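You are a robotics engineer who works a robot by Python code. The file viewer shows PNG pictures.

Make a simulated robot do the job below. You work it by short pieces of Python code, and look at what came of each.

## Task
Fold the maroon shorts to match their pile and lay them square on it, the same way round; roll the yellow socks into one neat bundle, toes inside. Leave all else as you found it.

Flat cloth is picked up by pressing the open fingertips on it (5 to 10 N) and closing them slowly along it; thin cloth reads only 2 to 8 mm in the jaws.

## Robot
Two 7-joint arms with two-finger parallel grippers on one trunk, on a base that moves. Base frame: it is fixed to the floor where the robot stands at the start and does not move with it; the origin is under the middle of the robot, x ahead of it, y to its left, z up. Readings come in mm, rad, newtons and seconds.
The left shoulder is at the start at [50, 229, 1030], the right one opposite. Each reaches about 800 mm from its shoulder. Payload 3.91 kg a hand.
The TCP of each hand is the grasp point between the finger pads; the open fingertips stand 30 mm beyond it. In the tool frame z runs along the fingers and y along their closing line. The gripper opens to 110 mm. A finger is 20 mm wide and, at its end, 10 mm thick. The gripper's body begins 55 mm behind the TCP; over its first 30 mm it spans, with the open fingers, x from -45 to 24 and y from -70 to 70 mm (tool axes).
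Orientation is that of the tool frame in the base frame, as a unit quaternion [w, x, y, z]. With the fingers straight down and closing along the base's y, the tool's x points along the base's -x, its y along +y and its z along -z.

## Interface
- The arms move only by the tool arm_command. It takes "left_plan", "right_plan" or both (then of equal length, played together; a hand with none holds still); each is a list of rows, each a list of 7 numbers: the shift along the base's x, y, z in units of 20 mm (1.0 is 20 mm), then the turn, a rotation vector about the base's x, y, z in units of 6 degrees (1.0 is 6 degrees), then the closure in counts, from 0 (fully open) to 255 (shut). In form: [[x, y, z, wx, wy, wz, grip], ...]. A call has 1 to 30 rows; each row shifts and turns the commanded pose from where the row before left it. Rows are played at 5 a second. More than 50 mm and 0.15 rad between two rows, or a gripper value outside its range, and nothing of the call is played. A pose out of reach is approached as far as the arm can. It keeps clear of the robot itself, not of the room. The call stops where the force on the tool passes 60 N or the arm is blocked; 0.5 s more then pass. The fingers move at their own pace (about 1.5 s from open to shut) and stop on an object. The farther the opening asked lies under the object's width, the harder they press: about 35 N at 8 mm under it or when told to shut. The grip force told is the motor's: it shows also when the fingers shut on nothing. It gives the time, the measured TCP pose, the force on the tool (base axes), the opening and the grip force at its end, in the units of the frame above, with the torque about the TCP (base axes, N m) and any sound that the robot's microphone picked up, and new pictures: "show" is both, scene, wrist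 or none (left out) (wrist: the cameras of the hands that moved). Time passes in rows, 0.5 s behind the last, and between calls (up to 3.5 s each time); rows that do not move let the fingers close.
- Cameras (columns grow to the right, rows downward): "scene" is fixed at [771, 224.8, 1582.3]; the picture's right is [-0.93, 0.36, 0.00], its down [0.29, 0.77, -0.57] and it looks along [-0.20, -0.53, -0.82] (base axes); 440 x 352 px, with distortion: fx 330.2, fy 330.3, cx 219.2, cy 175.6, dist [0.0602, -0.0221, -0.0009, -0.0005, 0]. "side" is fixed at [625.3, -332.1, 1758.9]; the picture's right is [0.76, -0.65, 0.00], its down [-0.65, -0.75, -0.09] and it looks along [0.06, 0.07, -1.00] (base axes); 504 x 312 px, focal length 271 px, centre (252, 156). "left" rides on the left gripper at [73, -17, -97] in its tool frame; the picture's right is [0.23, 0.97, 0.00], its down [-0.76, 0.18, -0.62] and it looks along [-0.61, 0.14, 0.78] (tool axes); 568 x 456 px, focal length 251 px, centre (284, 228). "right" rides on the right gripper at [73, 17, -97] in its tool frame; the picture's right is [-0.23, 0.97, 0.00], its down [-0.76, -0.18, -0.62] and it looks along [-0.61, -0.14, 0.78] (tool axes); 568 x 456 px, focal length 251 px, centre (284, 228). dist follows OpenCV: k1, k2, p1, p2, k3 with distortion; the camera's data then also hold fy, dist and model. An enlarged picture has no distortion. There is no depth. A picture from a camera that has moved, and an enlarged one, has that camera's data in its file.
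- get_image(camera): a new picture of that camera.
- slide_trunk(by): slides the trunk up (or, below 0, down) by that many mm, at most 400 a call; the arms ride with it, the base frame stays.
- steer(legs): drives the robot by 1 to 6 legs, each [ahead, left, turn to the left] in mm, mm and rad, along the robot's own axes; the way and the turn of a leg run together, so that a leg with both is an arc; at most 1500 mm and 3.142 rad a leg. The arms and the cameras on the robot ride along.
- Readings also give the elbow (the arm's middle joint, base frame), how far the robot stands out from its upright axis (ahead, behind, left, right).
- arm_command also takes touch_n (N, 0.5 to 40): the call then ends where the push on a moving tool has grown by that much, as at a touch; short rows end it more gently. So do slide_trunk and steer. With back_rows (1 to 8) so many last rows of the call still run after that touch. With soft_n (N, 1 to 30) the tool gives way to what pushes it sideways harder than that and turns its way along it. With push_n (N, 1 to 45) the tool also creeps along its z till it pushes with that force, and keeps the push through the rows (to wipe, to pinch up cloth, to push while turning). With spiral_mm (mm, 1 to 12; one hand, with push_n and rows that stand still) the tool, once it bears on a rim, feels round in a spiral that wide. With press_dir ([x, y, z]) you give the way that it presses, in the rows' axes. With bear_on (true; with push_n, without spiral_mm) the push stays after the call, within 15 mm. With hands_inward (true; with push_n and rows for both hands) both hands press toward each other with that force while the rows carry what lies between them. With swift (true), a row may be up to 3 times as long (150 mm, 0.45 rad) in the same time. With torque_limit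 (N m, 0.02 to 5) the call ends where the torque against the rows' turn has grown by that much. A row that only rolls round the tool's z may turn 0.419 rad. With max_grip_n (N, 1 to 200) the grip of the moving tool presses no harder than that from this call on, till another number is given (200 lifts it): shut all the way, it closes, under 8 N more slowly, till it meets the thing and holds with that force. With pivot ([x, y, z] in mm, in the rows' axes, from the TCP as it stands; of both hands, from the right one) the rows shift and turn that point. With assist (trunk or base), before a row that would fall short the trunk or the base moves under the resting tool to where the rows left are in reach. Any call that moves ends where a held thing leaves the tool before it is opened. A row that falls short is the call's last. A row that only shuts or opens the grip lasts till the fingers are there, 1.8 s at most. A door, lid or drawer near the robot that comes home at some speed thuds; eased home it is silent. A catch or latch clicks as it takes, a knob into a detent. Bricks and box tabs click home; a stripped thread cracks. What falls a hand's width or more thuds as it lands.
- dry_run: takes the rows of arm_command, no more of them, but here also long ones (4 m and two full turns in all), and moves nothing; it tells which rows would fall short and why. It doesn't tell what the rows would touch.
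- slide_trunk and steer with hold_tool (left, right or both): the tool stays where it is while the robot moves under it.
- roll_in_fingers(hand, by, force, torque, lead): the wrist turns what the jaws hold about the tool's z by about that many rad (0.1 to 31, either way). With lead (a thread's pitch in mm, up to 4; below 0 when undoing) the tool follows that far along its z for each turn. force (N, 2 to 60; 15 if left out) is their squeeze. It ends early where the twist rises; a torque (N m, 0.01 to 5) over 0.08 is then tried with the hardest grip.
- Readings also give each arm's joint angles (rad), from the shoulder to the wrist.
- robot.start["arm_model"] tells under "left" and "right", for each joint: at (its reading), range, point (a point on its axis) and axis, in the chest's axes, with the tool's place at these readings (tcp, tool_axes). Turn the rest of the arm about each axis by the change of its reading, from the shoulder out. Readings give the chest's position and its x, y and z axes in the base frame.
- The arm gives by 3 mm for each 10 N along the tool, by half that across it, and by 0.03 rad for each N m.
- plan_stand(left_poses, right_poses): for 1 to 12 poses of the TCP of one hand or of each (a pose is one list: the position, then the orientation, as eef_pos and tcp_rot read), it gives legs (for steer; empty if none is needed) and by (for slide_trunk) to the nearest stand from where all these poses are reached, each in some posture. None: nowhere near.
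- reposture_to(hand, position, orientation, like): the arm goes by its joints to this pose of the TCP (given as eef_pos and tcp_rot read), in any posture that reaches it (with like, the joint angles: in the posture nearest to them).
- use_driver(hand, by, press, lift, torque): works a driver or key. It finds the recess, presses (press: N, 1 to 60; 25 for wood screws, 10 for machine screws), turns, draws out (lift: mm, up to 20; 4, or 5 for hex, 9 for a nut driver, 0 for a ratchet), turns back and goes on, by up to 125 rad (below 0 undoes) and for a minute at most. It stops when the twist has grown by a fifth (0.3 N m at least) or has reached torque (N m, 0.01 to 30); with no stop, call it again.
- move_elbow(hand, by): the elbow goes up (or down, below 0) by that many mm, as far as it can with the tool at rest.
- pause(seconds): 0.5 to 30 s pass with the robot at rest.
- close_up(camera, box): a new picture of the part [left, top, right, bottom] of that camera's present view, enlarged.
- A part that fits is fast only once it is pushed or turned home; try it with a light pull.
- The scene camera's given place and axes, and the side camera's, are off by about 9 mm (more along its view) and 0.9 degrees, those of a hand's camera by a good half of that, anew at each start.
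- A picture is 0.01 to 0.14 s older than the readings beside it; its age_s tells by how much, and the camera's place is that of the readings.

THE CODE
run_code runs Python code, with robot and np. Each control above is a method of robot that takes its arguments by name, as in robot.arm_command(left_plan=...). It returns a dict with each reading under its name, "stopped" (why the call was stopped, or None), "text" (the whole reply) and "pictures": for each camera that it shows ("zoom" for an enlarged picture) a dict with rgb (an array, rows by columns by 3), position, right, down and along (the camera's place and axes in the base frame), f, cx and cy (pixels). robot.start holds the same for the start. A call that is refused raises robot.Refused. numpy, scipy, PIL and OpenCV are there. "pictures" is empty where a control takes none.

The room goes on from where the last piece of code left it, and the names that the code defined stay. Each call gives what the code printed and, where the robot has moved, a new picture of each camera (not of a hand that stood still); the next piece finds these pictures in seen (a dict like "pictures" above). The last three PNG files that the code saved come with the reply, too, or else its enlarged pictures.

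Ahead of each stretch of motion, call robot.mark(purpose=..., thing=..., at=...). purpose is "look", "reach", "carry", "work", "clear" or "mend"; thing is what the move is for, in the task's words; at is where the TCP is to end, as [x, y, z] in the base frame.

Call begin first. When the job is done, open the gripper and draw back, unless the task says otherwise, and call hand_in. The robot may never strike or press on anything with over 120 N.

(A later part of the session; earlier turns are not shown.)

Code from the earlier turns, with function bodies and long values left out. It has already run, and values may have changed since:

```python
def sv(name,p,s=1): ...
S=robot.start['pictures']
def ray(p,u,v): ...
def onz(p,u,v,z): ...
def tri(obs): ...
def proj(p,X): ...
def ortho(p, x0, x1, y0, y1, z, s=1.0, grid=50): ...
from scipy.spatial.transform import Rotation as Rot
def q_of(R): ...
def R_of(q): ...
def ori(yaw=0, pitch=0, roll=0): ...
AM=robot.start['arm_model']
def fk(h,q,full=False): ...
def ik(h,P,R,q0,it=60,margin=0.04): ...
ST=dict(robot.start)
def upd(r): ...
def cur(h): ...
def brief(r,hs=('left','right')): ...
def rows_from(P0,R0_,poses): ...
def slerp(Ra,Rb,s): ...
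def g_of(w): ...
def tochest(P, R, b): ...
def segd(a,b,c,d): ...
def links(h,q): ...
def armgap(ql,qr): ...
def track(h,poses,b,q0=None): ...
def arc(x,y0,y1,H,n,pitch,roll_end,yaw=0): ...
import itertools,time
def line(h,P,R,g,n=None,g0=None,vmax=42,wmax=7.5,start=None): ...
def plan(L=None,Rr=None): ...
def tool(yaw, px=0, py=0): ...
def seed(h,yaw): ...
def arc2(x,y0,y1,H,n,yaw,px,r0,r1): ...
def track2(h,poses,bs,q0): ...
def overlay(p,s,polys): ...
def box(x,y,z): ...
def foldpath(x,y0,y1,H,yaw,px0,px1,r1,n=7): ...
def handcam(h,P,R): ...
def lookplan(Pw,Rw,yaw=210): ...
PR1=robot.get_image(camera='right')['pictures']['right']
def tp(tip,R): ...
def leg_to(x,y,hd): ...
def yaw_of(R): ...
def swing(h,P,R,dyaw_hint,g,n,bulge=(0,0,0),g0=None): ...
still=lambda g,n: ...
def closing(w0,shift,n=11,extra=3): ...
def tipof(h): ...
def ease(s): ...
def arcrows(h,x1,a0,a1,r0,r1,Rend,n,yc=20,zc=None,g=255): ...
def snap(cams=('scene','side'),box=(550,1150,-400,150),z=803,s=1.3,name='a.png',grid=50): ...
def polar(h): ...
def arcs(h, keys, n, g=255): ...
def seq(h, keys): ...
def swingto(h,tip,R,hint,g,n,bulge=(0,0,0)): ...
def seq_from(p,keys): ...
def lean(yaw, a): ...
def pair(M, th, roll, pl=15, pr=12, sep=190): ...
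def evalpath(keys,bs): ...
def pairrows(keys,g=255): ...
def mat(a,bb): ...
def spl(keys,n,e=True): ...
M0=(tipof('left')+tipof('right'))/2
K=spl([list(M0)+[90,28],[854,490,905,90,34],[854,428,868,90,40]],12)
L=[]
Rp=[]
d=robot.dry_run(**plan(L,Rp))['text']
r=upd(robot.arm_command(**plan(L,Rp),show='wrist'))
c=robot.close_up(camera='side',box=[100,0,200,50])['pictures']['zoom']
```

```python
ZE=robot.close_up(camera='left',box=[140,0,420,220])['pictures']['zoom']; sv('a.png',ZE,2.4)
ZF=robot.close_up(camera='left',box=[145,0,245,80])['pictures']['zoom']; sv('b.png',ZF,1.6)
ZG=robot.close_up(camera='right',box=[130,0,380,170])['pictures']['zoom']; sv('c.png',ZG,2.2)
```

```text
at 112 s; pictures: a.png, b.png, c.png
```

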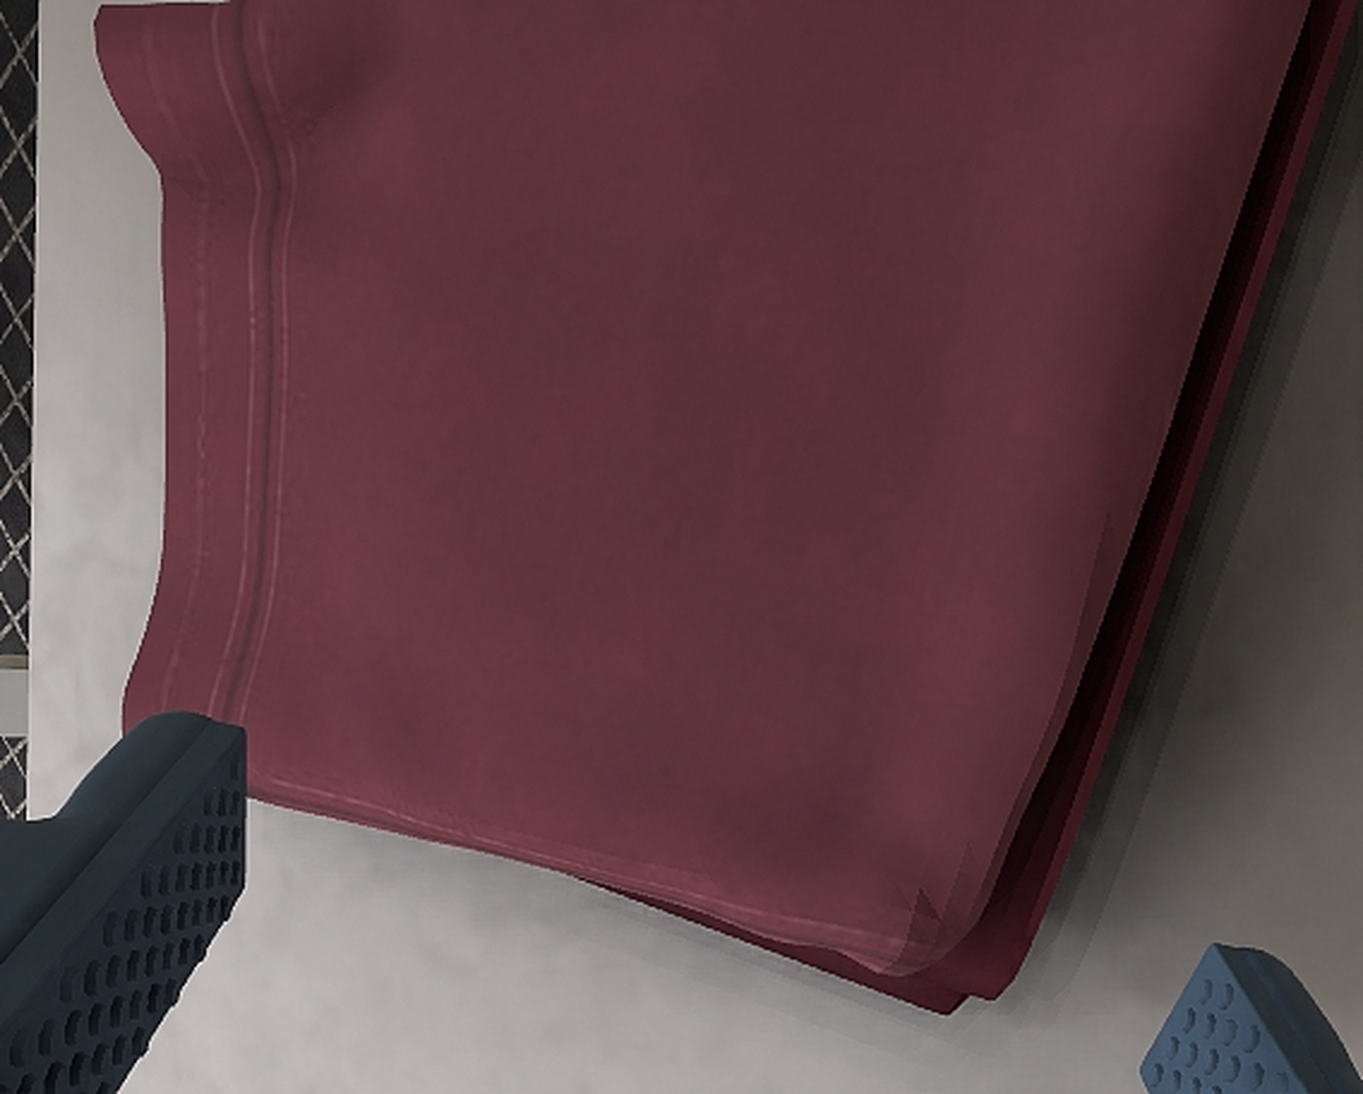

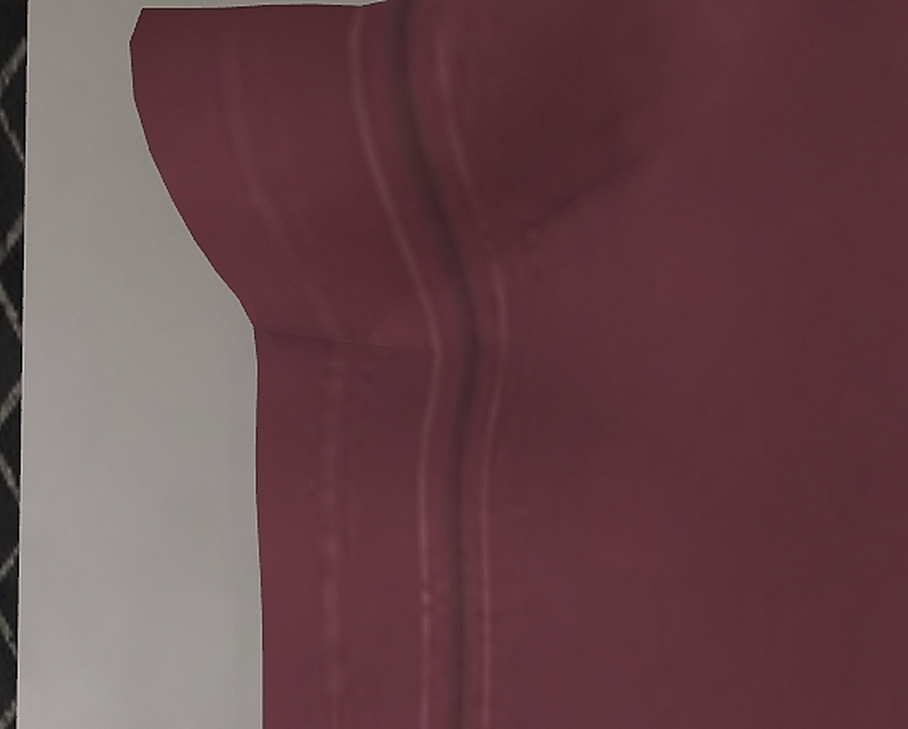

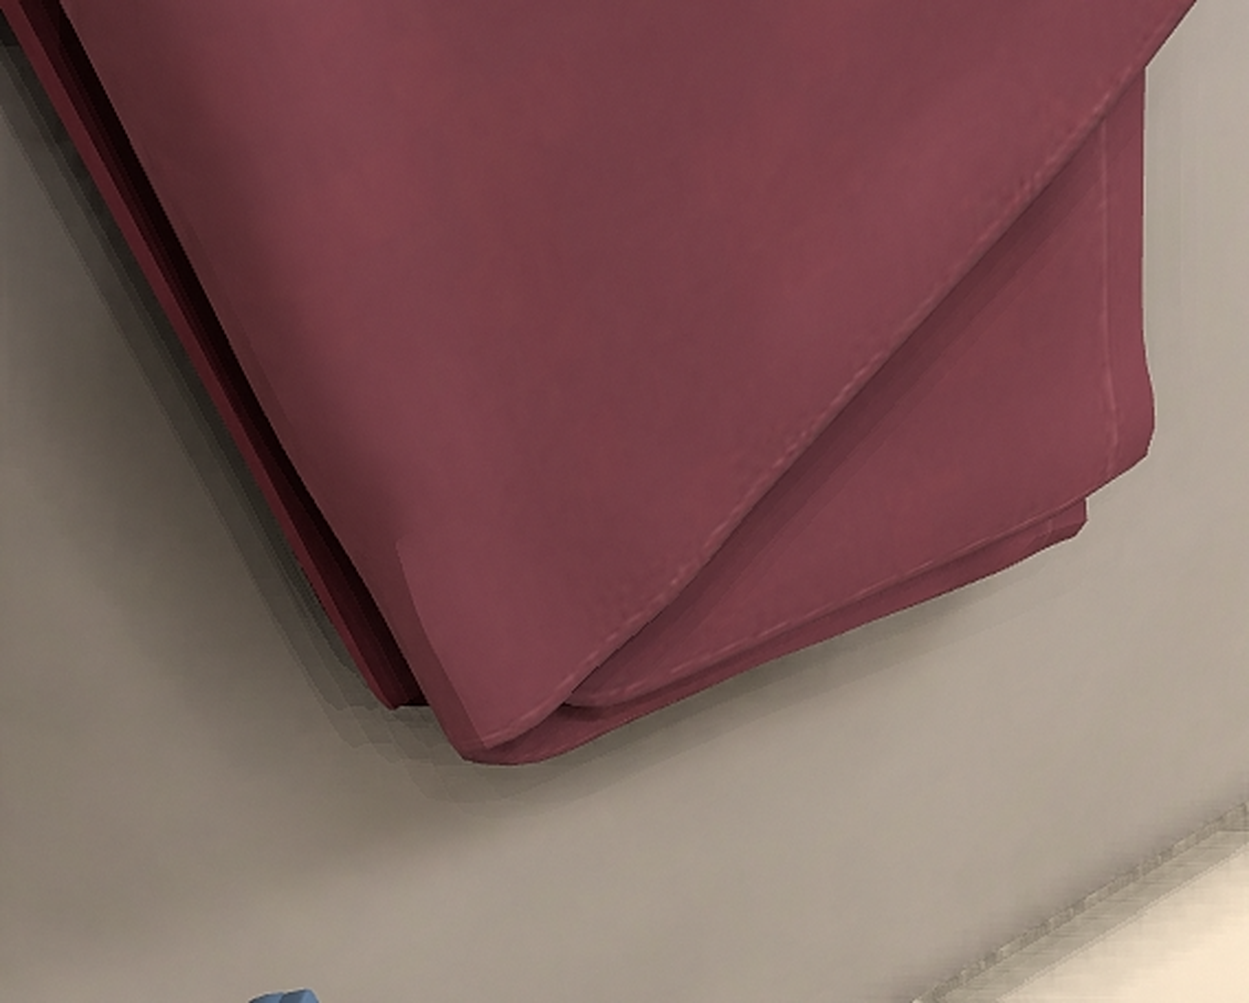

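```python
snap(box=(500,1060,-780,-300),z=803,s=1.6,name='a.png',grid=50)
print('wall foot',[onz(S['scene'],u,v,0).round() for u,v in((250,172),(300,158))],'baseboard top',[onz(S['scene'],u,v,90).round() for u,v in((247,164),(300,151))])
print('table corner',onz(S['side'],898/3,890/3,800),onz(S['scene'],593/3,226/3,800),onz(S['side'],1345/3,485/3,800))
print(ST['left_elbow'],ST['right_elbow'],ST['stands out'])
```

```text
wall foot [array([ 206., -748.,    0.]), array([-116., -735.,    0.])] baseboard top [array([ 231., -749.,   90.]), array([ -90., -725.,   90.])]
table corner [ 493.57 -729.3   800.  ] [ 495.33 -712.56  800.  ] [1198.14 -733.24  800.  ]
[541.1, 547.6, 1226.9] [749.6, 30.6, 1174.3] [657.0, 295.0, 295.0, 473.0]
at 112 s; pictures: a.png
```

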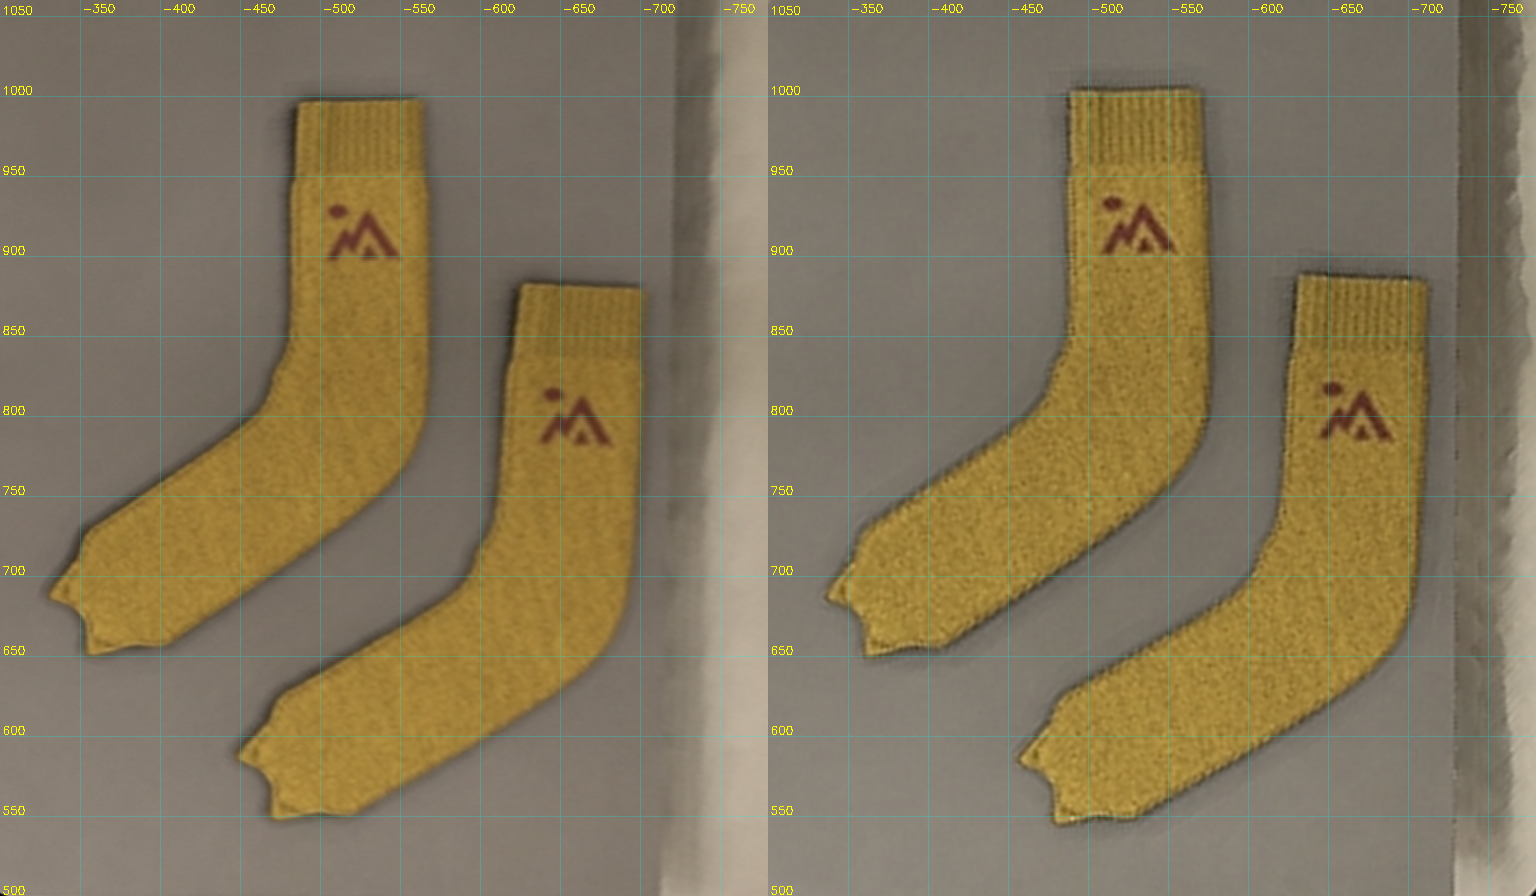

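```python
ZT=801
def rolltool(phi,alpha,camfwd=True):
    # fingers close across the sock; alpha>0: fingers point along the rolling direction phi
    return lean(phi+180,alpha) if camfwd else lean(phi,-alpha)
print(rolltool(0,30)[:,2],rolltool(0,30)[:,0],rolltool(0,30,False)[:,2])
def bestik(h,poses,b,seeds):
    best=None
    for q0 in seeds:
        qs,es=track2(h,poses,[b]*len(poses),q0)
        m=AM[h]; lo=np.array(m['range'])[:,0];hi=np.array(m['range'])[:,1]
        mg=min(np.minimum(q-lo,hi-q).min() for q in qs); mg=min(mg,min(q[3] for q in qs)-0.3)
        sc=es.max()-50*mg
        if best is None or sc<best[0]: best=(sc,es.max(),mg,qs)
    return best
t=time.time();res=[]
for h in('right','left'):
  base0=np.array([1.6,0.5,-1.7,1.4,-1.5,1.4,0])
  for (x,y),cz in itertools.product(((430,0),(430,-150),(430,-300),(520,-100),(520,-250)),(1135,)):
    if h=='left': continue
    line_=[]
    for phi in (-150,-120,-90,-60,-30,0,30):
        ps=[tp([x,y,825],rolltool(phi,a)) for a in (0,30,62,30,0,-30,-60)]
        sd=[base0+[0,0,0,0,0,0,q7] for q7 in(-1.5,1.5)]
        bb=bestik(h,ps,(0,0,0,cz),sd); line_.append((phi,round(bb[1]),round(float(bb[2]),2),round(float(bb[3][0][6]),1)))
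    print(h,x,y,cz,line_)
print(time.time()-t)
```

```text
[ 0.5  -0.   -0.87] [ 0.87 -0.    0.5 ] [ 0.5   0.   -0.87]
right 430 0 1135 [(-150, 74, 0.04, -2.3), (-120, 82, 0.04, 3.0), (-90, 56, 0.04, 3.0), (-60, 17, 0.04, 2.4), (-30, 0, 0.1, 1.9), (0, 40, 0.03, 1.4), (30, 67, 0.04, 0.9)]
right 430 -150 1135 [(-150, 38, 0.04, -2.5), (-120, 52, 0.04, 3.0), (-90, 0, 0.04, 2.8), (-60, 0, 0.04, 2.2), (-30, 0, 0.05, 1.7), (0, 39, 0.04, 1.2), (30, 19, 0.04, 0.7)]
right 430 -300 1135 [(-150, 52, 0.04, -2.9), (-120, 3, 0.04, 2.9), (-90, 0, 0.04, 2.4), (-60, 0, 0.04, 1.8), (-30, 18, 0.04, 1.3), (0, 20, 0.04, 0.8), (30, 163, 0.04, 0.3)]
right 520 -100 1135 [(-150, 119, 0.04, -2.7), (-120, 68, 0.04, 3.0), (-90, 6, 0.04, 2.6), (-60, 0, 0.2, 2.0), (-30, 63, 0.07, 1.5), (0, 106, 0.04, 1.0), (30, 99, -0.01, 0.5)]
right 520 -250 1135 [(-150, 71, 0.04, 3.0), (-120, 11, -0.09, 2.8), (-90, 0, 0.11, 2.3), (-60, 21, 0.07, 1.8), (-30, 69, -0.04, 1.2), (0, 88, 0.04, 0.7), (30, 65, 0.03, 0.2)]
9.380993843078613
at 112 s; pictures: none, as the robot has not moved
```

```python
FB=np.array([600,-522]);GB=np.array([809,-662]);FA=np.array([706,-400]);GA=np.array([925,-527])
ql=np.array(ST['left_joint angles']);qr=np.array(ST['right_joint angles'])
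def world(p,b): return Rot.from_euler('z',b[2],degrees=True).apply(p)+np.array([b[0],b[1],b[3]])
res=[]
for hd,by,cz,al,ar in itertools.product((-20,-30),(-140,-180,-220),(1040,1135),(15,30),(30,42)):
    b=(303,by,hd,cz)
    Ls=[tp([*FB,900],rolltool(-61,al)),tp([*FB,805],rolltool(-61,al)),tp([*FA,835],rolltool(-57,al)),tp([*FA,808],rolltool(-57,al))]
    Rs=[tp([*GB,900],rolltool(-4,ar)),tp([*GB,808],rolltool(-4,ar)),tp([*GA,835],rolltool(0,ar)),tp([*GA,812],rolltool(0,ar))]
    a,ea=track2('left',Ls,[b]*4,ql);c,ec=track2('right',Rs,[b]*4,np.array([1.6,0.5,-1.7,1.2,-1.5,1.2,1.0]))
    ey=min(world(fk('right',q,True)[2][3],b)[1] for q in c)
    res.append((round(ea.max()+ec.max()),b,al,ar,ea.round().tolist(),ec.round().tolist(),min(round(armgap(p,q)) for p,q in zip(a,c)),round(ey),round(min(q[3] for q in c),2),round(min(q[1] for q in a),2)))
for r_ in sorted(res)[:24]: print(r_)
```

```text
(0, (303, -220, -30, 1040), 15, 30, [0.0, 0.0, 0.0, 0.0], [0.0, 0.0, 0.0, 0.0], 51, -701, np.float64(0.66), np.float64(0.02))
(0, (303, -220, -30, 1040), 15, 42, [0.0, 0.0, 0.0, 0.0], [0.0, 0.0, 0.0, 0.0], 31, -720, np.float64(0.99), np.float64(0.02))
(0, (303, -220, -30, 1040), 30, 30, [0.0, 0.0, 0.0, 0.0], [0.0, 0.0, 0.0, 0.0], 80, -701, np.float64(0.66), np.float64(0.08))
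(0, (303, -220, -30, 1040), 30, 42, [0.0, 0.0, 0.0, 0.0], [0.0, 0.0, 0.0, 0.0], 67, -720, np.float64(0.99), np.float64(0.08))
(0, (303, -220, -30, 1135), 15, 30, [0.0, 0.0, 0.0, 0.0], [0.0, 0.0, 0.0, 0.0], 51, -701, np.float64(0.45), np.float64(-0.01))
(0, (303, -220, -30, 1135), 15, 42, [0.0, 0.0, 0.0, 0.0], [0.0, 0.0, 0.0, 0.0], 31, -718, np.float64(0.82), np.float64(-0.01))
(0, (303, -220, -30, 1135), 30, 30, [0.0, 0.0, 0.0, 0.0], [0.0, 0.0, 0.0, 0.0], 79, -701, np.float64(0.45), np.float64(0.04))
(0, (303, -220, -30, 1135), 30, 42, [0.0, 0.0, 0.0, 0.0], [0.0, 0.0, 0.0, 0.0], 67, -718, np.float64(0.82), np.float64(0.04))
(0, (303, -220, -20, 1040), 15, 30, [0.0, 0.0, 0.0, 0.0], [0.0, 0.0, 0.0, 0.0], 55, -729, np.float64(1.04), np.float64(-0.18))
(0, (303, -220, -20, 1040), 15, 42, [0.0, 0.0, 0.0, 0.0], [0.0, 0.0, 0.0, 0.0], 31, -743, np.float64(1.26), np.float64(-0.18))
(0, (303, -220, -20, 1040), 30, 30, [0.0, 0.0, 0.0, 0.0], [0.0, 0.0, 0.0, 0.0], 88, -729, np.float64(1.04), np.float64(-0.1))
(0, (303, -220, -20, 1040), 30, 42, [0.0, 0.0, 0.0, 0.0], [0.0, 0.0, 0.0, 0.0], 67, -743, np.float64(1.26), np.float64(-0.1))
(0, (303, -220, -20, 1135), 15, 30, [0.0, 0.0, 0.0, 0.0], [0.0, 0.0, 0.0, 0.0], 55, -729, np.float64(0.92), np.float64(-0.21))
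(0, (303, -220, -20, 1135), 15, 42, [0.0, 0.0, 0.0, 0.0], [0.0, 0.0, 0.0, 0.0], 31, -742, np.float64(1.13), np.float64(-0.21))
(0, (303, -220, -20, 1135), 30, 30, [0.0, 0.0, 0.0, 0.0], [0.0, 0.0, 0.0, 0.0], 90, -729, np.float64(0.92), np.float64(-0.14))
(0, (303, -220, -20, 1135), 30, 42, [0.0, 0.0, 0.0, 0.0], [0.0, 0.0, 0.0, 0.0], 67, -742, np.float64(1.13), np.float64(-0.14))
(0, (303, -180, -30, 1040), 15, 30, [0.0, 0.0, 0.0, 0.0], [0.0, 0.0, 0.0, 0.0], 43, -664, np.float64(0.56), np.float64(-0.09))
(0, (303, -180, -30, 1040), 15, 42, [0.0, 0.0, 0.0, 0.0], [0.0, 0.0, 0.0, 0.0], 31, -684, np.float64(0.93), np.float64(-0.09))
(0, (303, -180, -30, 1040), 30, 30, [0.0, 0.0, 0.0, 0.0], [0.0, 0.0, 0.0, 0.0], 72, -664, np.float64(0.56), np.float64(-0.02))
(0, (303, -180, -30, 1040), 30, 42, [0.0, 0.0, 0.0, 0.0], [0.0, 0.0, 0.0, 0.0], 67, -684, np.float64(0.93), np.float64(-0.02))
(0, (303, -180, -30, 1135), 15, 30, [0.0, 0.0, 0.0, 0.0], [0.0, 0.0, 0.0, 0.0], 41, -664, np.float64(0.23), np.float64(-0.12))
(0, (303, -180, -30, 1135), 15, 42, [0.0, 0.0, 0.0, 0.0], [0.0, 0.0, 0.0, 0.0], 31, -682, np.float64(0.75), np.float64(-0.12))
(0, (303, -180, -30, 1135), 30, 30, [0.0, 0.0, 0.0, 0.0], [0.0, 0.0, 0.0, 0.0], 65, -664, np.float64(0.23), np.float64(-0.06))
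(0, (303, -180, -30, 1135), 30, 42, [0.0, 0.0, 0.0, 0.0], [0.0, 0.0, 0.0, 0.0], 67, -682, np.float64(0.75), np.float64(-0.06))
at 112 s; pictures: none, as the robot has not moved
```

```python
BS=(300,-152,-31,0)
def here():
    b=ST['robot x, y, heading']; return (b[0],b[1],np.degrees(b[2]),0)
def via(P,R,b):
    Pc,Rc=tochest(P,R,b); h=here(); Rz=Rot.from_euler('z',h[2],degrees=True).as_matrix()
    return Rz@Pc+np.array([h[0],h[1],0]),Rz@Rc
RlS=rolltool(-61,30);RrS=rolltool(-4,42)
L=swing('left',*via(*tp([FB[0]-5,FB[1]+15,945],RlS),BS),0,g_of(48),24)
Rp=swing('right',*via(*tp([GB[0]-15,GB[1]+15,955],RrS),BS),-128,g_of(48),24,bulge=(0,-30,10))
print(robot.dry_run(**plan(L,Rp))['text'])
ext=lambda h,pts,R:[via(*tp(p,R),BS)+(128,) for p in pts]
print(robot.dry_run(**plan(L+ext('left',[[*FB,870],[*FB,805],[*((FA+FB)/2),835],[*FA,808]],RlS),Rp+ext('right',[[*GB,870],[*GB,808],[*((GA+GB)/2),838],[*GA,812]],RrS)))['text'])
```

```text
every row is in reach
every row is in reach
at 112 s; pictures: scene, side
```

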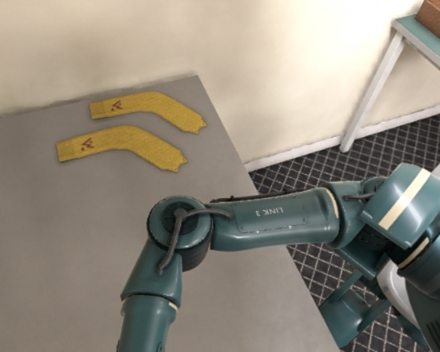

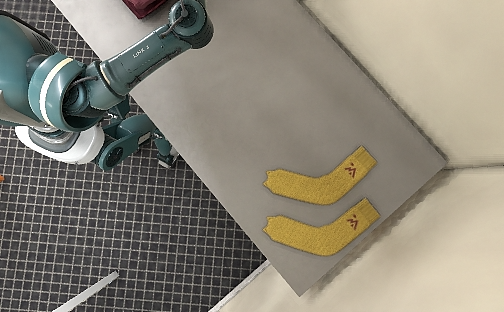

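```python
robot.mark(purpose='reach',thing='yellow socks',at=[600,-522,835])
r=upd(robot.arm_command(**plan(L,Rp),show='wrist')); brief(r)
e,_=tochest(r['right_elbow'],np.eye(3),here()); print('elbow will be',world(e,BS), r['stands out'])
PL7=r['pictures']['left'];PR7=r['pictures']['right']
```

```text
t 117.2 stopped: None base [304.0, 269.6, 0.441] chest [304.6, 270.7, 1134.3]
left p [747.9, 321.6, 971.9] tip [762.8 320.3 945.9] z [ 0.5  -0.04 -0.87] y [-0.08 -1.    0.  ] F [0.1, 0.5, 0.9] w 48.6 gf 0.1 q [1.689, -0.021, -1.67, 1.681, -1.962, 1.271, 1.269]
right p [976.4, 390.1, 977.2] tip [988.6 405.9 954.8] z [ 0.41  0.53 -0.75] y [ 0.79 -0.61  0.  ] F [0.2, -0.5, -0.5] w 48.3 gf 0.1 q [1.585, 0.695, -1.639, 1.379, -1.745, 0.805, 0.291]
left joints allow a turn about the tool's z of: [4.363, -2.269] | right joints allow a turn about the tool's z of: [2.793, -3.316] | stops so far: 1
elbow will be [ 348.69 -660.71 1136.6 ] [698.0, 295.0, 295.0, 476.0]
at 117 s; pictures: scene, right, left, side
```

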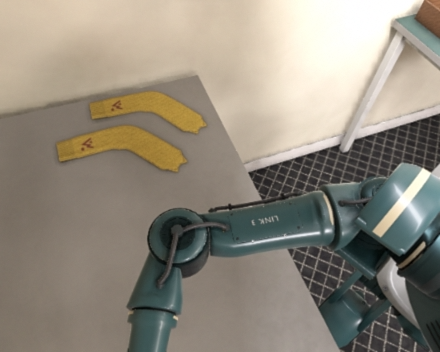

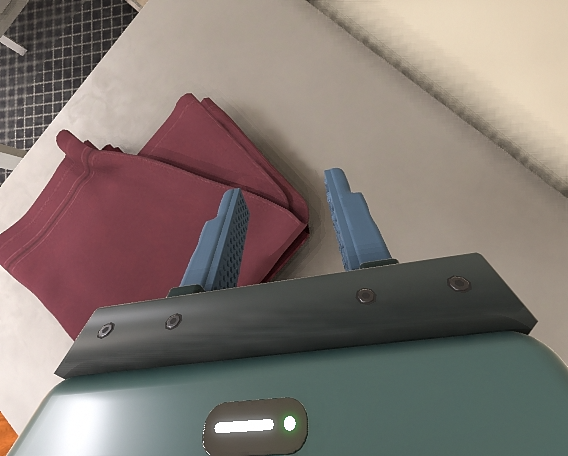

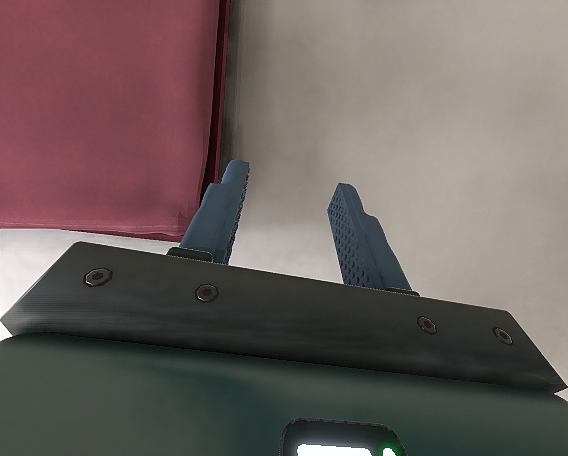

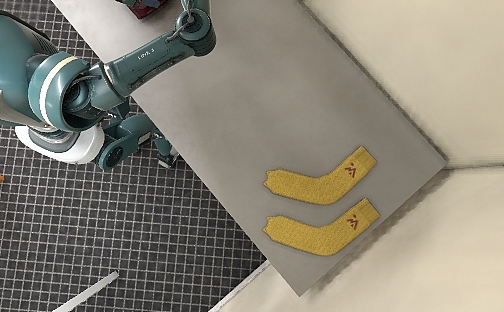

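```python
ZH=robot.close_up(camera='right',box=[0,80,320,340])['pictures']['zoom']; sv('a.png',ZH,2.4)
print([onz(S['side'],u/3,v/3,0).round() for u,v in((640,928),(795,790))],[onz(S['side'],u/3,v/3,90).round() for u,v in((665,930),(808,800))])
print(onz(PR1,88,312,800))
```

```text
[array([ -68., -769.,    0.]), array([ 354., -770.,    0.])] [array([   2., -781.,   90.]), array([ 375., -779.,   90.])]
[1009.75 -703.85  800.  ]
at 117 s; pictures: a.png
```

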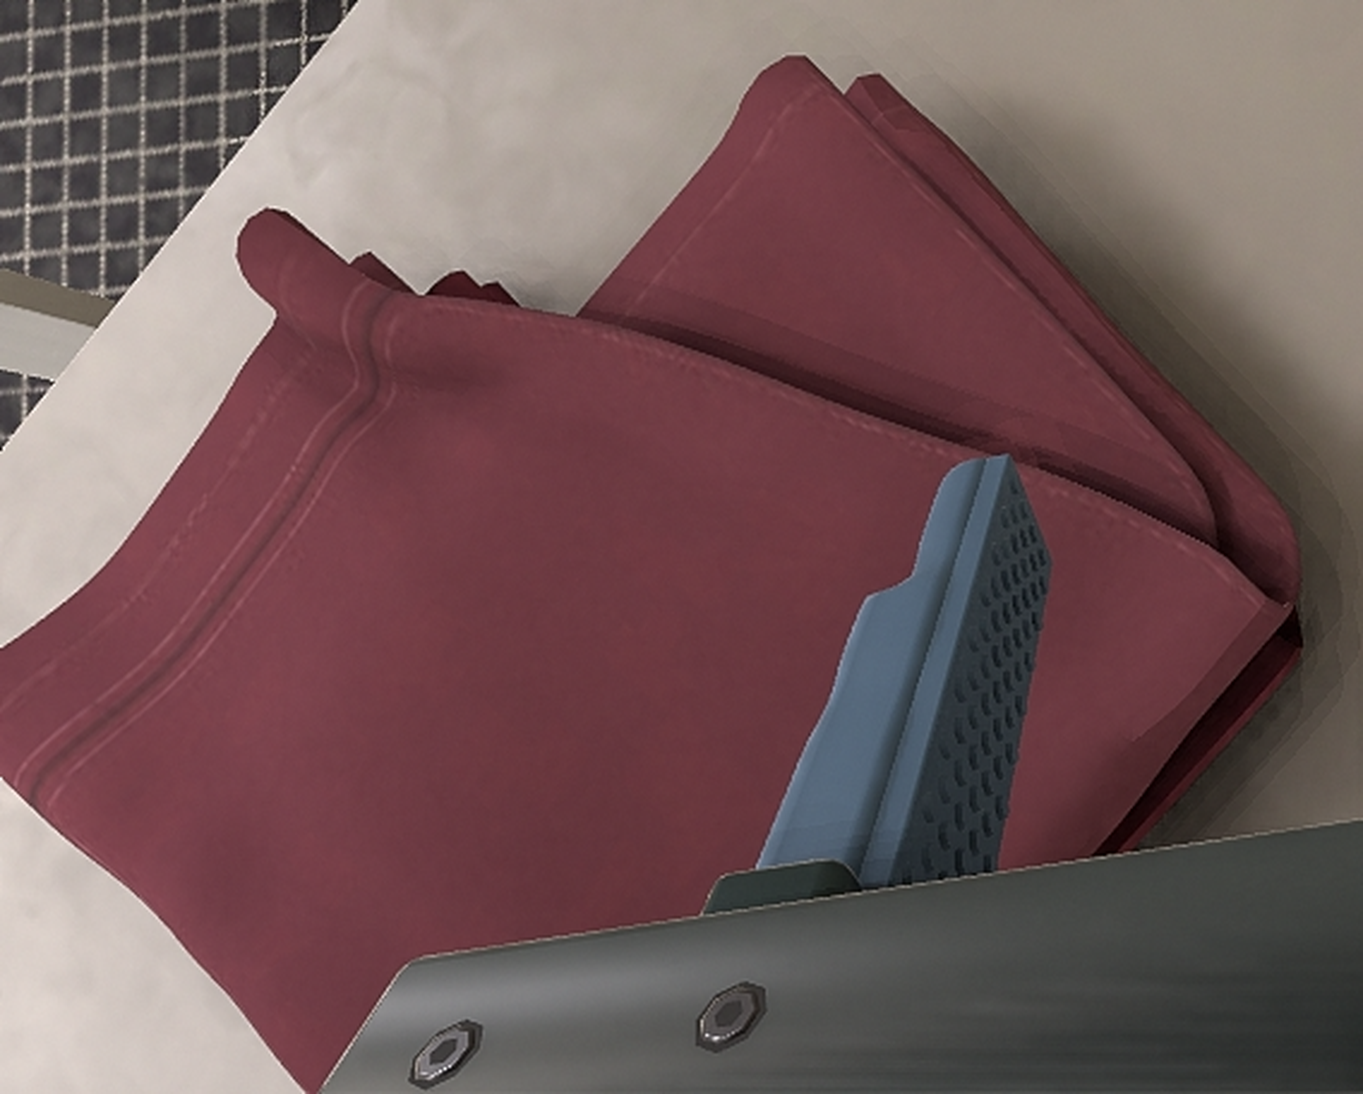

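```python
print('arch top',tri([(ZH,262/2.4,212/2.4),(ZE,97/2.4,20/2.4)]))
print('arch foot',tri([(ZH,276/2.4,317/2.4),(ZE,161/2.4,175/2.4)]))
print('fold far corner',tri([(ZH,1285/2.4,605/2.4),(ZG,485/2.2,745/2.2)]))
print('hem upper corner',tri([(ZH,803/2.4,57/2.4),(ZG,1148/2.2,455/2.2)]))
print('hem lower corner',tri([(ZH,878/2.4,75/2.4),(ZG,1078/2.2,535/2.2)]))
print('pile far fold corner',tri([(ZH,1300/2.4,648/2.4),(ZG,392/2.2,708/2.2)]))
ZI=robot.close_up(camera='left',box=[100,120,260,260])['pictures']['zoom']; sv('a.png',ZI,1.6)
print('near fold corner',tri([(ZE,890/2.4,972/2.4),(PL7,186,230)]))
```

```text
arch top (array([880.2 , 661.42, 865.09]), [0.3, 0.3])
arch foot (array([854.14, 657.79, 847.41]), [0.7, 0.7])
fold far corner (array([984.29, 396.15, 850.25]), [2.2, 2.2])
hem upper corner (array([1006.94,  599.19,  833.62]), [2.3, 2.3])
hem lower corner (array([1016.24,  572.96,  837.99]), [0.8, 0.8])
pile far fold corner (array([979.01, 385.97, 825.36]), [0.1, 0.1])
near fold corner (array([721.83, 393.14, 882.03]), [3.8, 3.8])
at 117 s; pictures: a.png
```

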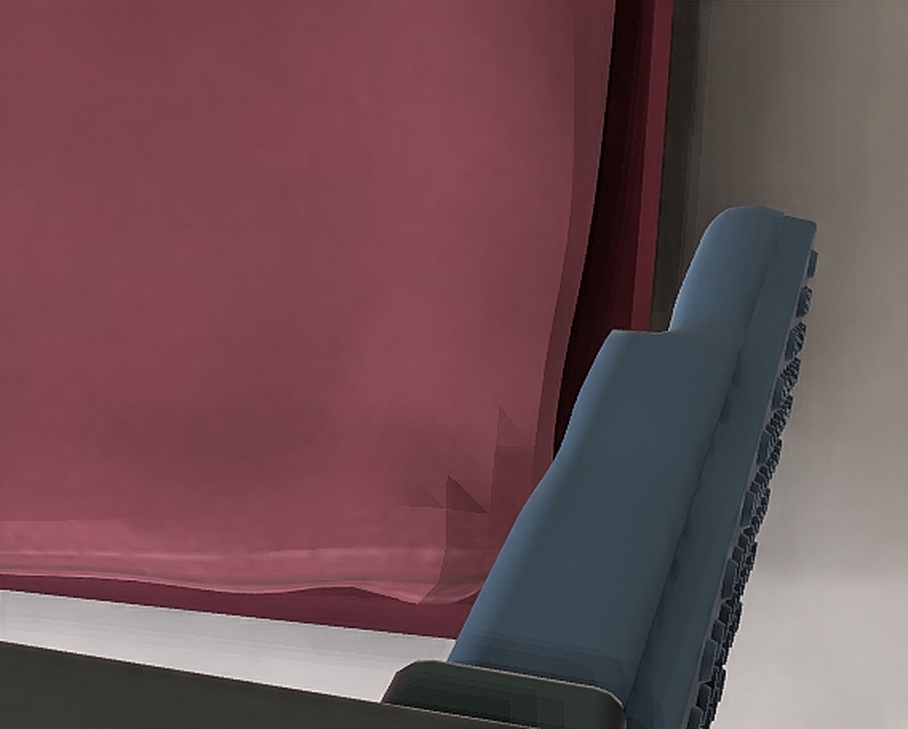

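```python
def legs_to(pts):
    save=ST['robot x, y, heading']; out=[]
    for x,y,hd in pts:
        out.append(leg_to(x,y,hd)); ST['robot x, y, heading']=[x,y,np.radians(hd)]
    ST['robot x, y, heading']=save; return out
lg=legs_to([(295,75,-3),(297,-120,-31)]); print(lg)
robot.mark(purpose='reach',thing='yellow socks',at=[600,-522,835])
r=upd(robot.steer(legs=lg)); brief(r); print(r['right_elbow'],r['stands out'])
```

```text
[[-46.88178599893869, -191.13211644006955, -0.4933598775598299], [59.51555601064121, -187.757458070455, -0.48869219055841223]]
t 121.4 stopped: None base [299.4, -108.4, -0.54] chest [296.7, -114.1, 1132.2]
left p [585.8, -455.9, 971.3] tip [ 593.  -469.   945.3] z [ 0.24 -0.44 -0.87] y [-0.88 -0.48  0.  ] F [-0.5, 0.8, 0.1] w 48.6 gf 0.0 q [1.689, -0.021, -1.67, 1.681, -1.962, 1.271, 1.271]
right p [767.5, -608.0, 976.6] tip [ 787.4 -609.4  954.2] z [ 0.66 -0.05 -0.75] y [-0.07 -1.    0.  ] F [-0.1, 0.4, 0.5] w 48.3 gf 0.2 q [1.585, 0.693, -1.639, 1.377, -1.744, 0.805, 0.29]
stops so far: 1
[345.1, -620.0, 1135.0] [699.0, 295.0, 295.0, 476.0]
at 121 s; pictures: scene, right, left, side
```

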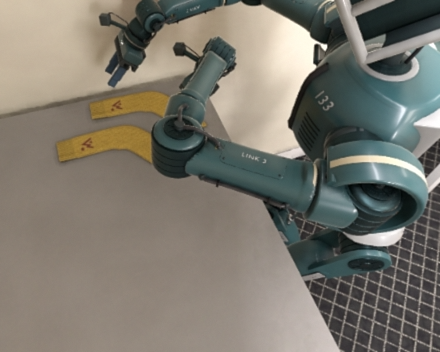

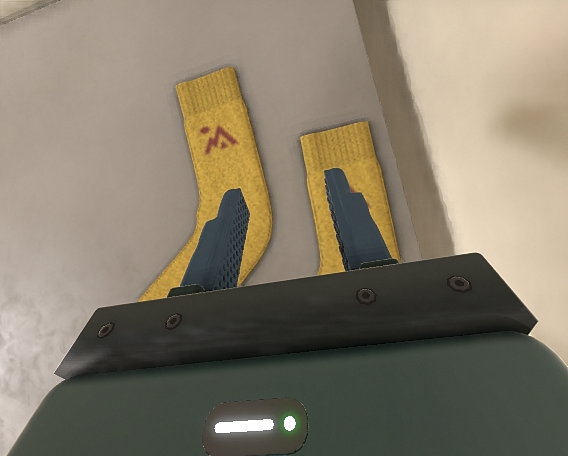

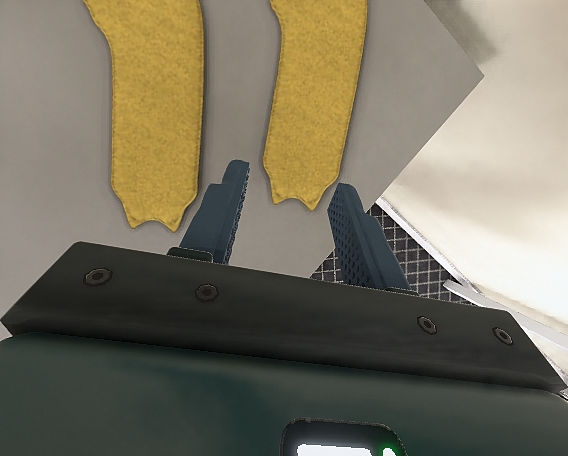

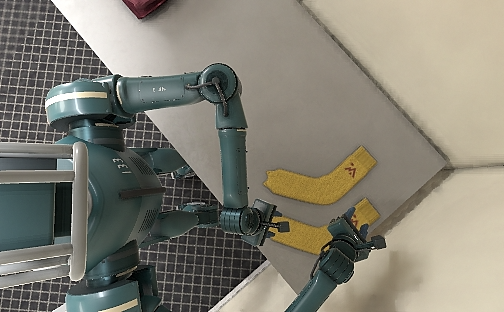

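```python
PL8=robot.get_image(camera='left')['pictures']['left'];PR8=robot.get_image(camera='right')['pictures']['right']
sv('a.png',np.hstack([ortho(p,500,1060,-780,-300,805,1.6) for p in(PL8,PR8)]))
RlS=rolltool(-61,30);RrS=rolltool(-15,40)
GB=np.array([809,-658]);GA=np.array([925,-523])
L=seq('left',[([*FB,840],RlS,g_of(48),7),([*FB,808],RlS,g_of(48),3),([*((FA+FB)/2),835],RlS,255,3),([*FA,810],rolltool(-57,30),255,3)])
Rp=seq('right',[([*GB,843],RrS,g_of(48),7),([*GB,810],RrS,g_of(48),3),([*((GA+GB)/2),838],RrS,255,3),([*GA,812],rolltool(-11,40),255,3)])
print(robot.dry_run(**plan(L,Rp))['text'])
```

```text
every row is in reach
at 121 s; pictures: scene, side, a.png
```

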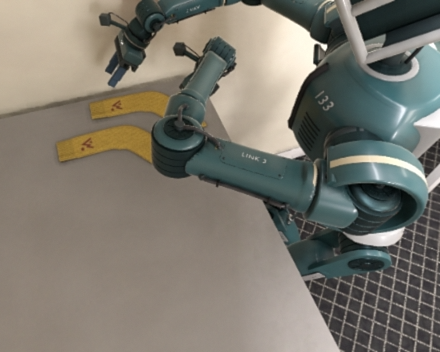

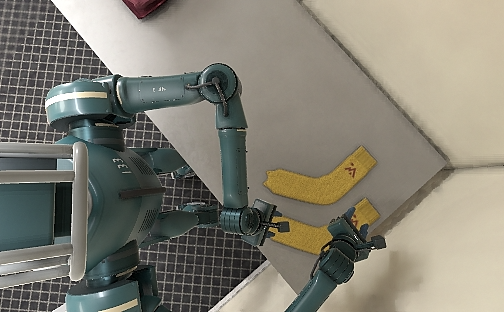

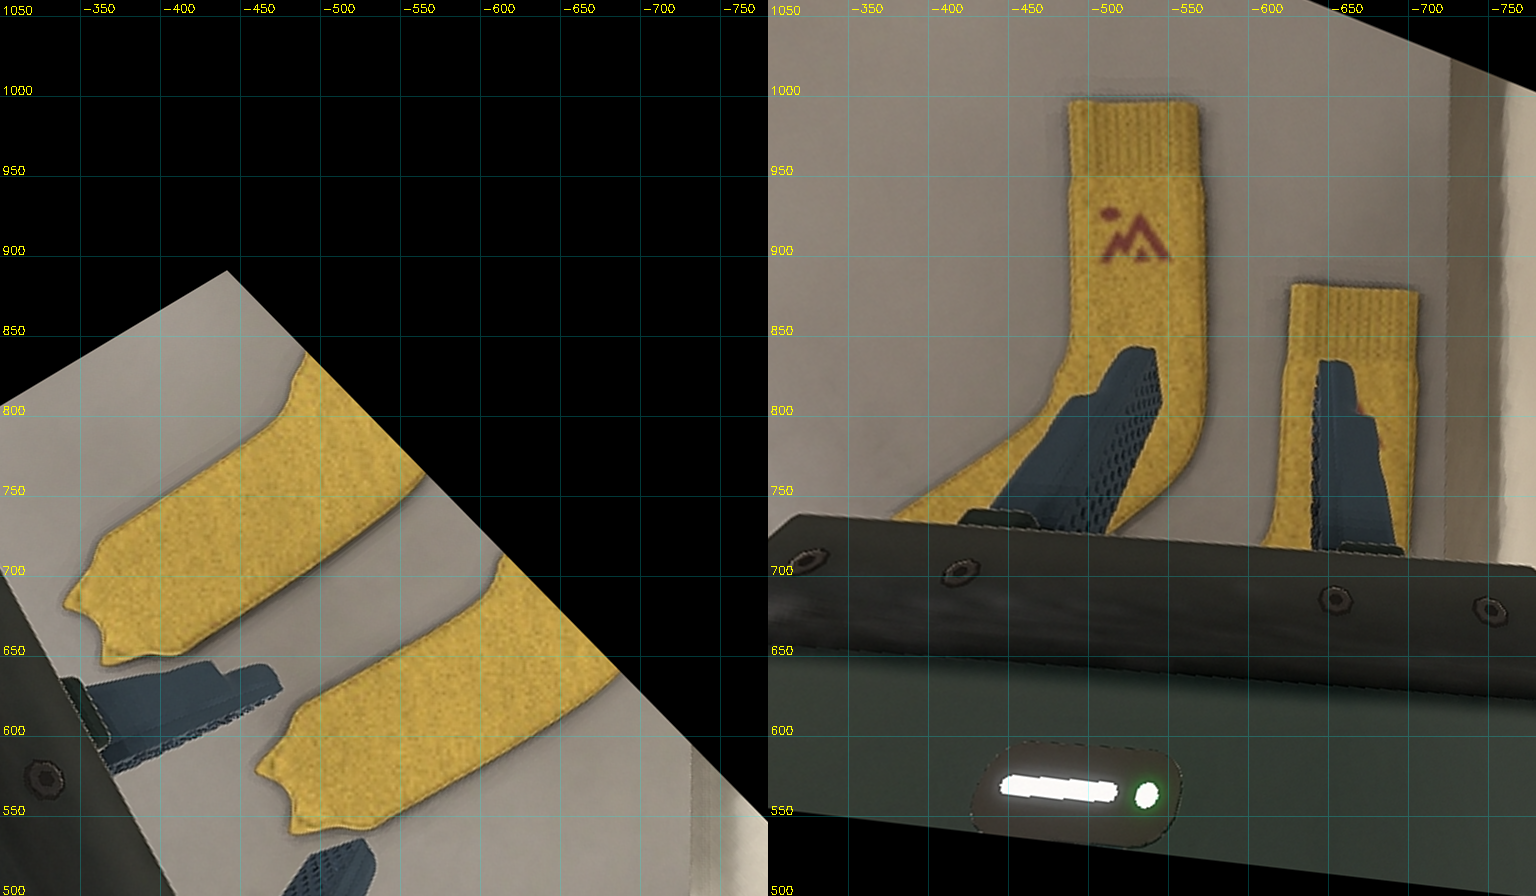

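```python
FB=np.array([598,-525]);FA=np.array([704,-403]);GB=np.array([808,-659]);GA=np.array([924,-525])
L=seq('left',[([*FB,816],RlS,g_of(48),9)]); Rp=seq('right',[([*GB,817],RrS,g_of(48),9)])
robot.mark(purpose='reach',thing='yellow socks',at=L[-1][0].round().tolist())
r=upd(robot.arm_command(**plan(L,Rp))); brief(r); print(r['right_elbow'])
r=upd(robot.arm_command(left_plan=still(g_of(48),3),right_plan=still(g_of(48),3),push_n=7,press_dir=[0,0,-1])); brief(r)
```

```text
t 123.8 stopped: None base [299.3, -108.8, -0.54] chest [296.4, -114.6, 1132.2]
left p [590.4, -511.0, 842.4] tip [ 597.6 -524.1  816.4] z [ 0.24 -0.44 -0.87] y [-0.88 -0.48 -0.  ] F [-0.1, 0.1, 0.1] w 48.6 gf 0.1 q [1.436, -0.206, -1.845, 1.309, -2.143, 1.063, 1.211]
right p [789.1, -654.1, 840.7] tip [ 807.8 -659.1  817.8] z [ 0.62 -0.17 -0.76] y [-0.26 -0.97 -0.  ] F [0.2, 0.1, 0.4] w 48.3 gf 0.1 q [1.354, 0.518, -1.679, 1.011, -1.873, 0.616, 0.386]
left joints allow a turn about the tool's z of: [4.363, -2.269] | right joints allow a turn about the tool's z of: [2.793, -3.316] | stops so far: 1
[384.4, -592.6, 1073.4]
t 125.2 stopped: None base [299.3, -108.8, -0.54] chest [296.4, -114.6, 1132.2]
left p [589.3, -511.2, 835.2] tip [ 596.4 -524.4  809.2] z [ 0.24 -0.44 -0.87] y [-0.88 -0.48  0.  ] F [0.3, 1.1, 0.7] w 47.6 gf 0.1 q [1.421, -0.209, -1.855, 1.299, -2.159, 1.052, 1.218]
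right p [788.7, -653.6, 832.7] tip [ 807.4 -658.6  809.8] z [ 0.62 -0.17 -0.76] y [-0.26 -0.97  0.  ] F [-0.4, 0.5, -0.3] w 48.3 gf 0.0 q [1.339, 0.511, -1.679, 0.995, -1.874, 0.602, 0.38]
left joints allow a turn about the tool's z of: [4.363, -2.269] | right joints allow a turn about the tool's z of: [2.793, -3.316] | stops so far: 1
at 125 s; pictures: scene, right, left, side
```

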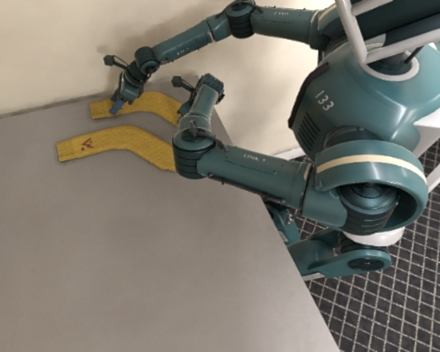

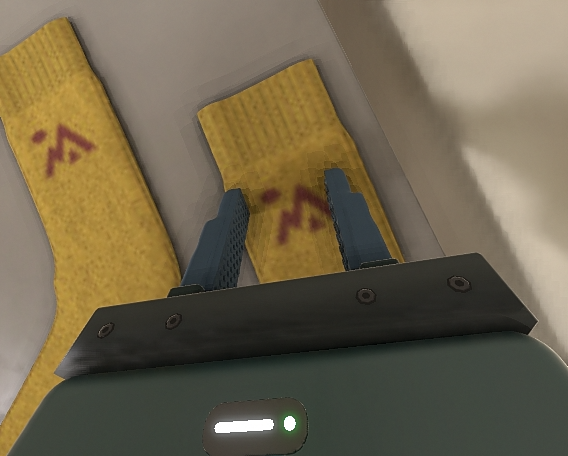

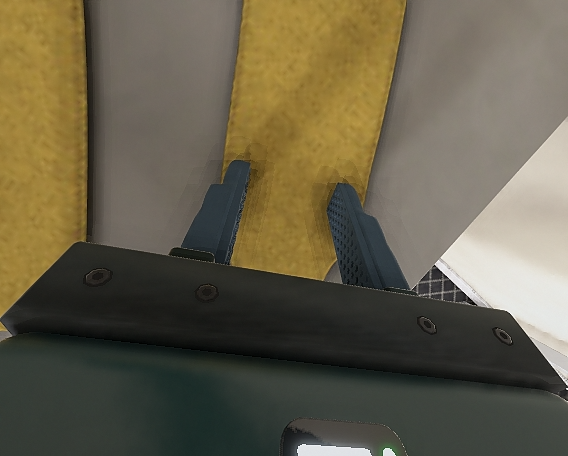

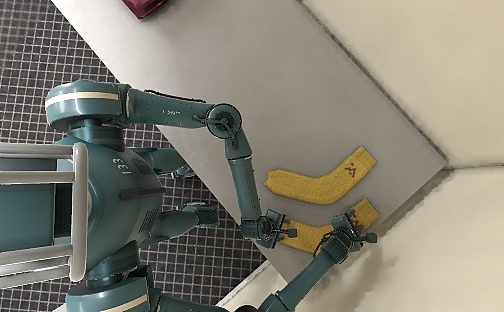

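```python
robot.mark(purpose='work',thing='yellow socks',at=[589,-511,833])
r=upd(robot.arm_command(left_plan=still(g_of(48),4),right_plan=still(g_of(48),4),push_n=7,press_dir=[0,0,-1])); brief(r)
if min(r['left_contact_force'][2],r['right_contact_force'][2])>4:
    cl=closing(48,(0,0),n=6,extra=1)
    r=upd(robot.arm_command(left_plan=cl,right_plan=cl,push_n=7,press_dir=[0,0,-1])); brief(r)
```

```text
t 126.2 stopped: None base [299.3, -108.8, -0.54] chest [295.0, -113.8, 1133.3]
left p [591.4, -510.7, 832.3] tip [ 598.7 -524.   806.4] z [ 0.24 -0.44 -0.86] y [-0.88 -0.48  0.  ] F [0.8, 0.2, 7.8] w 47.3 gf 0.0 q [1.417, -0.209, -1.859, 1.295, -2.166, 1.047, 1.22]
right p [788.5, -654.5, 830.7] tip [ 807.3 -659.5  807.9] z [ 0.63 -0.17 -0.76] y [-0.26 -0.97  0.  ] F [-1.2, 0.7, 6.2] w 48.3 gf 0.1 q [1.332, 0.506, -1.679, 0.986, -1.881, 0.59, 0.38]
left joints allow a turn about the tool's z of: [4.363, -2.269] | right joints allow a turn about the tool's z of: [2.793, -3.316] | stops so far: 1
t 129.1 stopped: None base [299.3, -108.8, -0.54] chest [295.0, -114.0, 1133.2]
left p [590.9, -510.9, 832.3] tip [ 598.2 -524.3  806.5] z [ 0.24 -0.45 -0.86] y [-0.87 -0.49  0.  ] F [-1.1, -0.8, 7.2] w 3.2 gf 29.9 q [1.415, -0.208, -1.857, 1.299, -2.171, 1.047, 1.229]
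right p [790.4, -653.4, 831.1] tip [ 809.3 -658.3  808.3] z [ 0.63 -0.16 -0.76] y [-0.26 -0.97 -0.  ] F [0.2, 0.7, 7.0] w 3.8 gf 31.6 q [1.33, 0.504, -1.676, 0.981, -1.873, 0.59, 0.374]
left joints allow a turn about the tool's z of: [4.363, -2.269] | right joints allow a turn about the tool's z of: [2.793, -3.316] | stops so far: 1
at 129 s; pictures: scene, right, left, side
```

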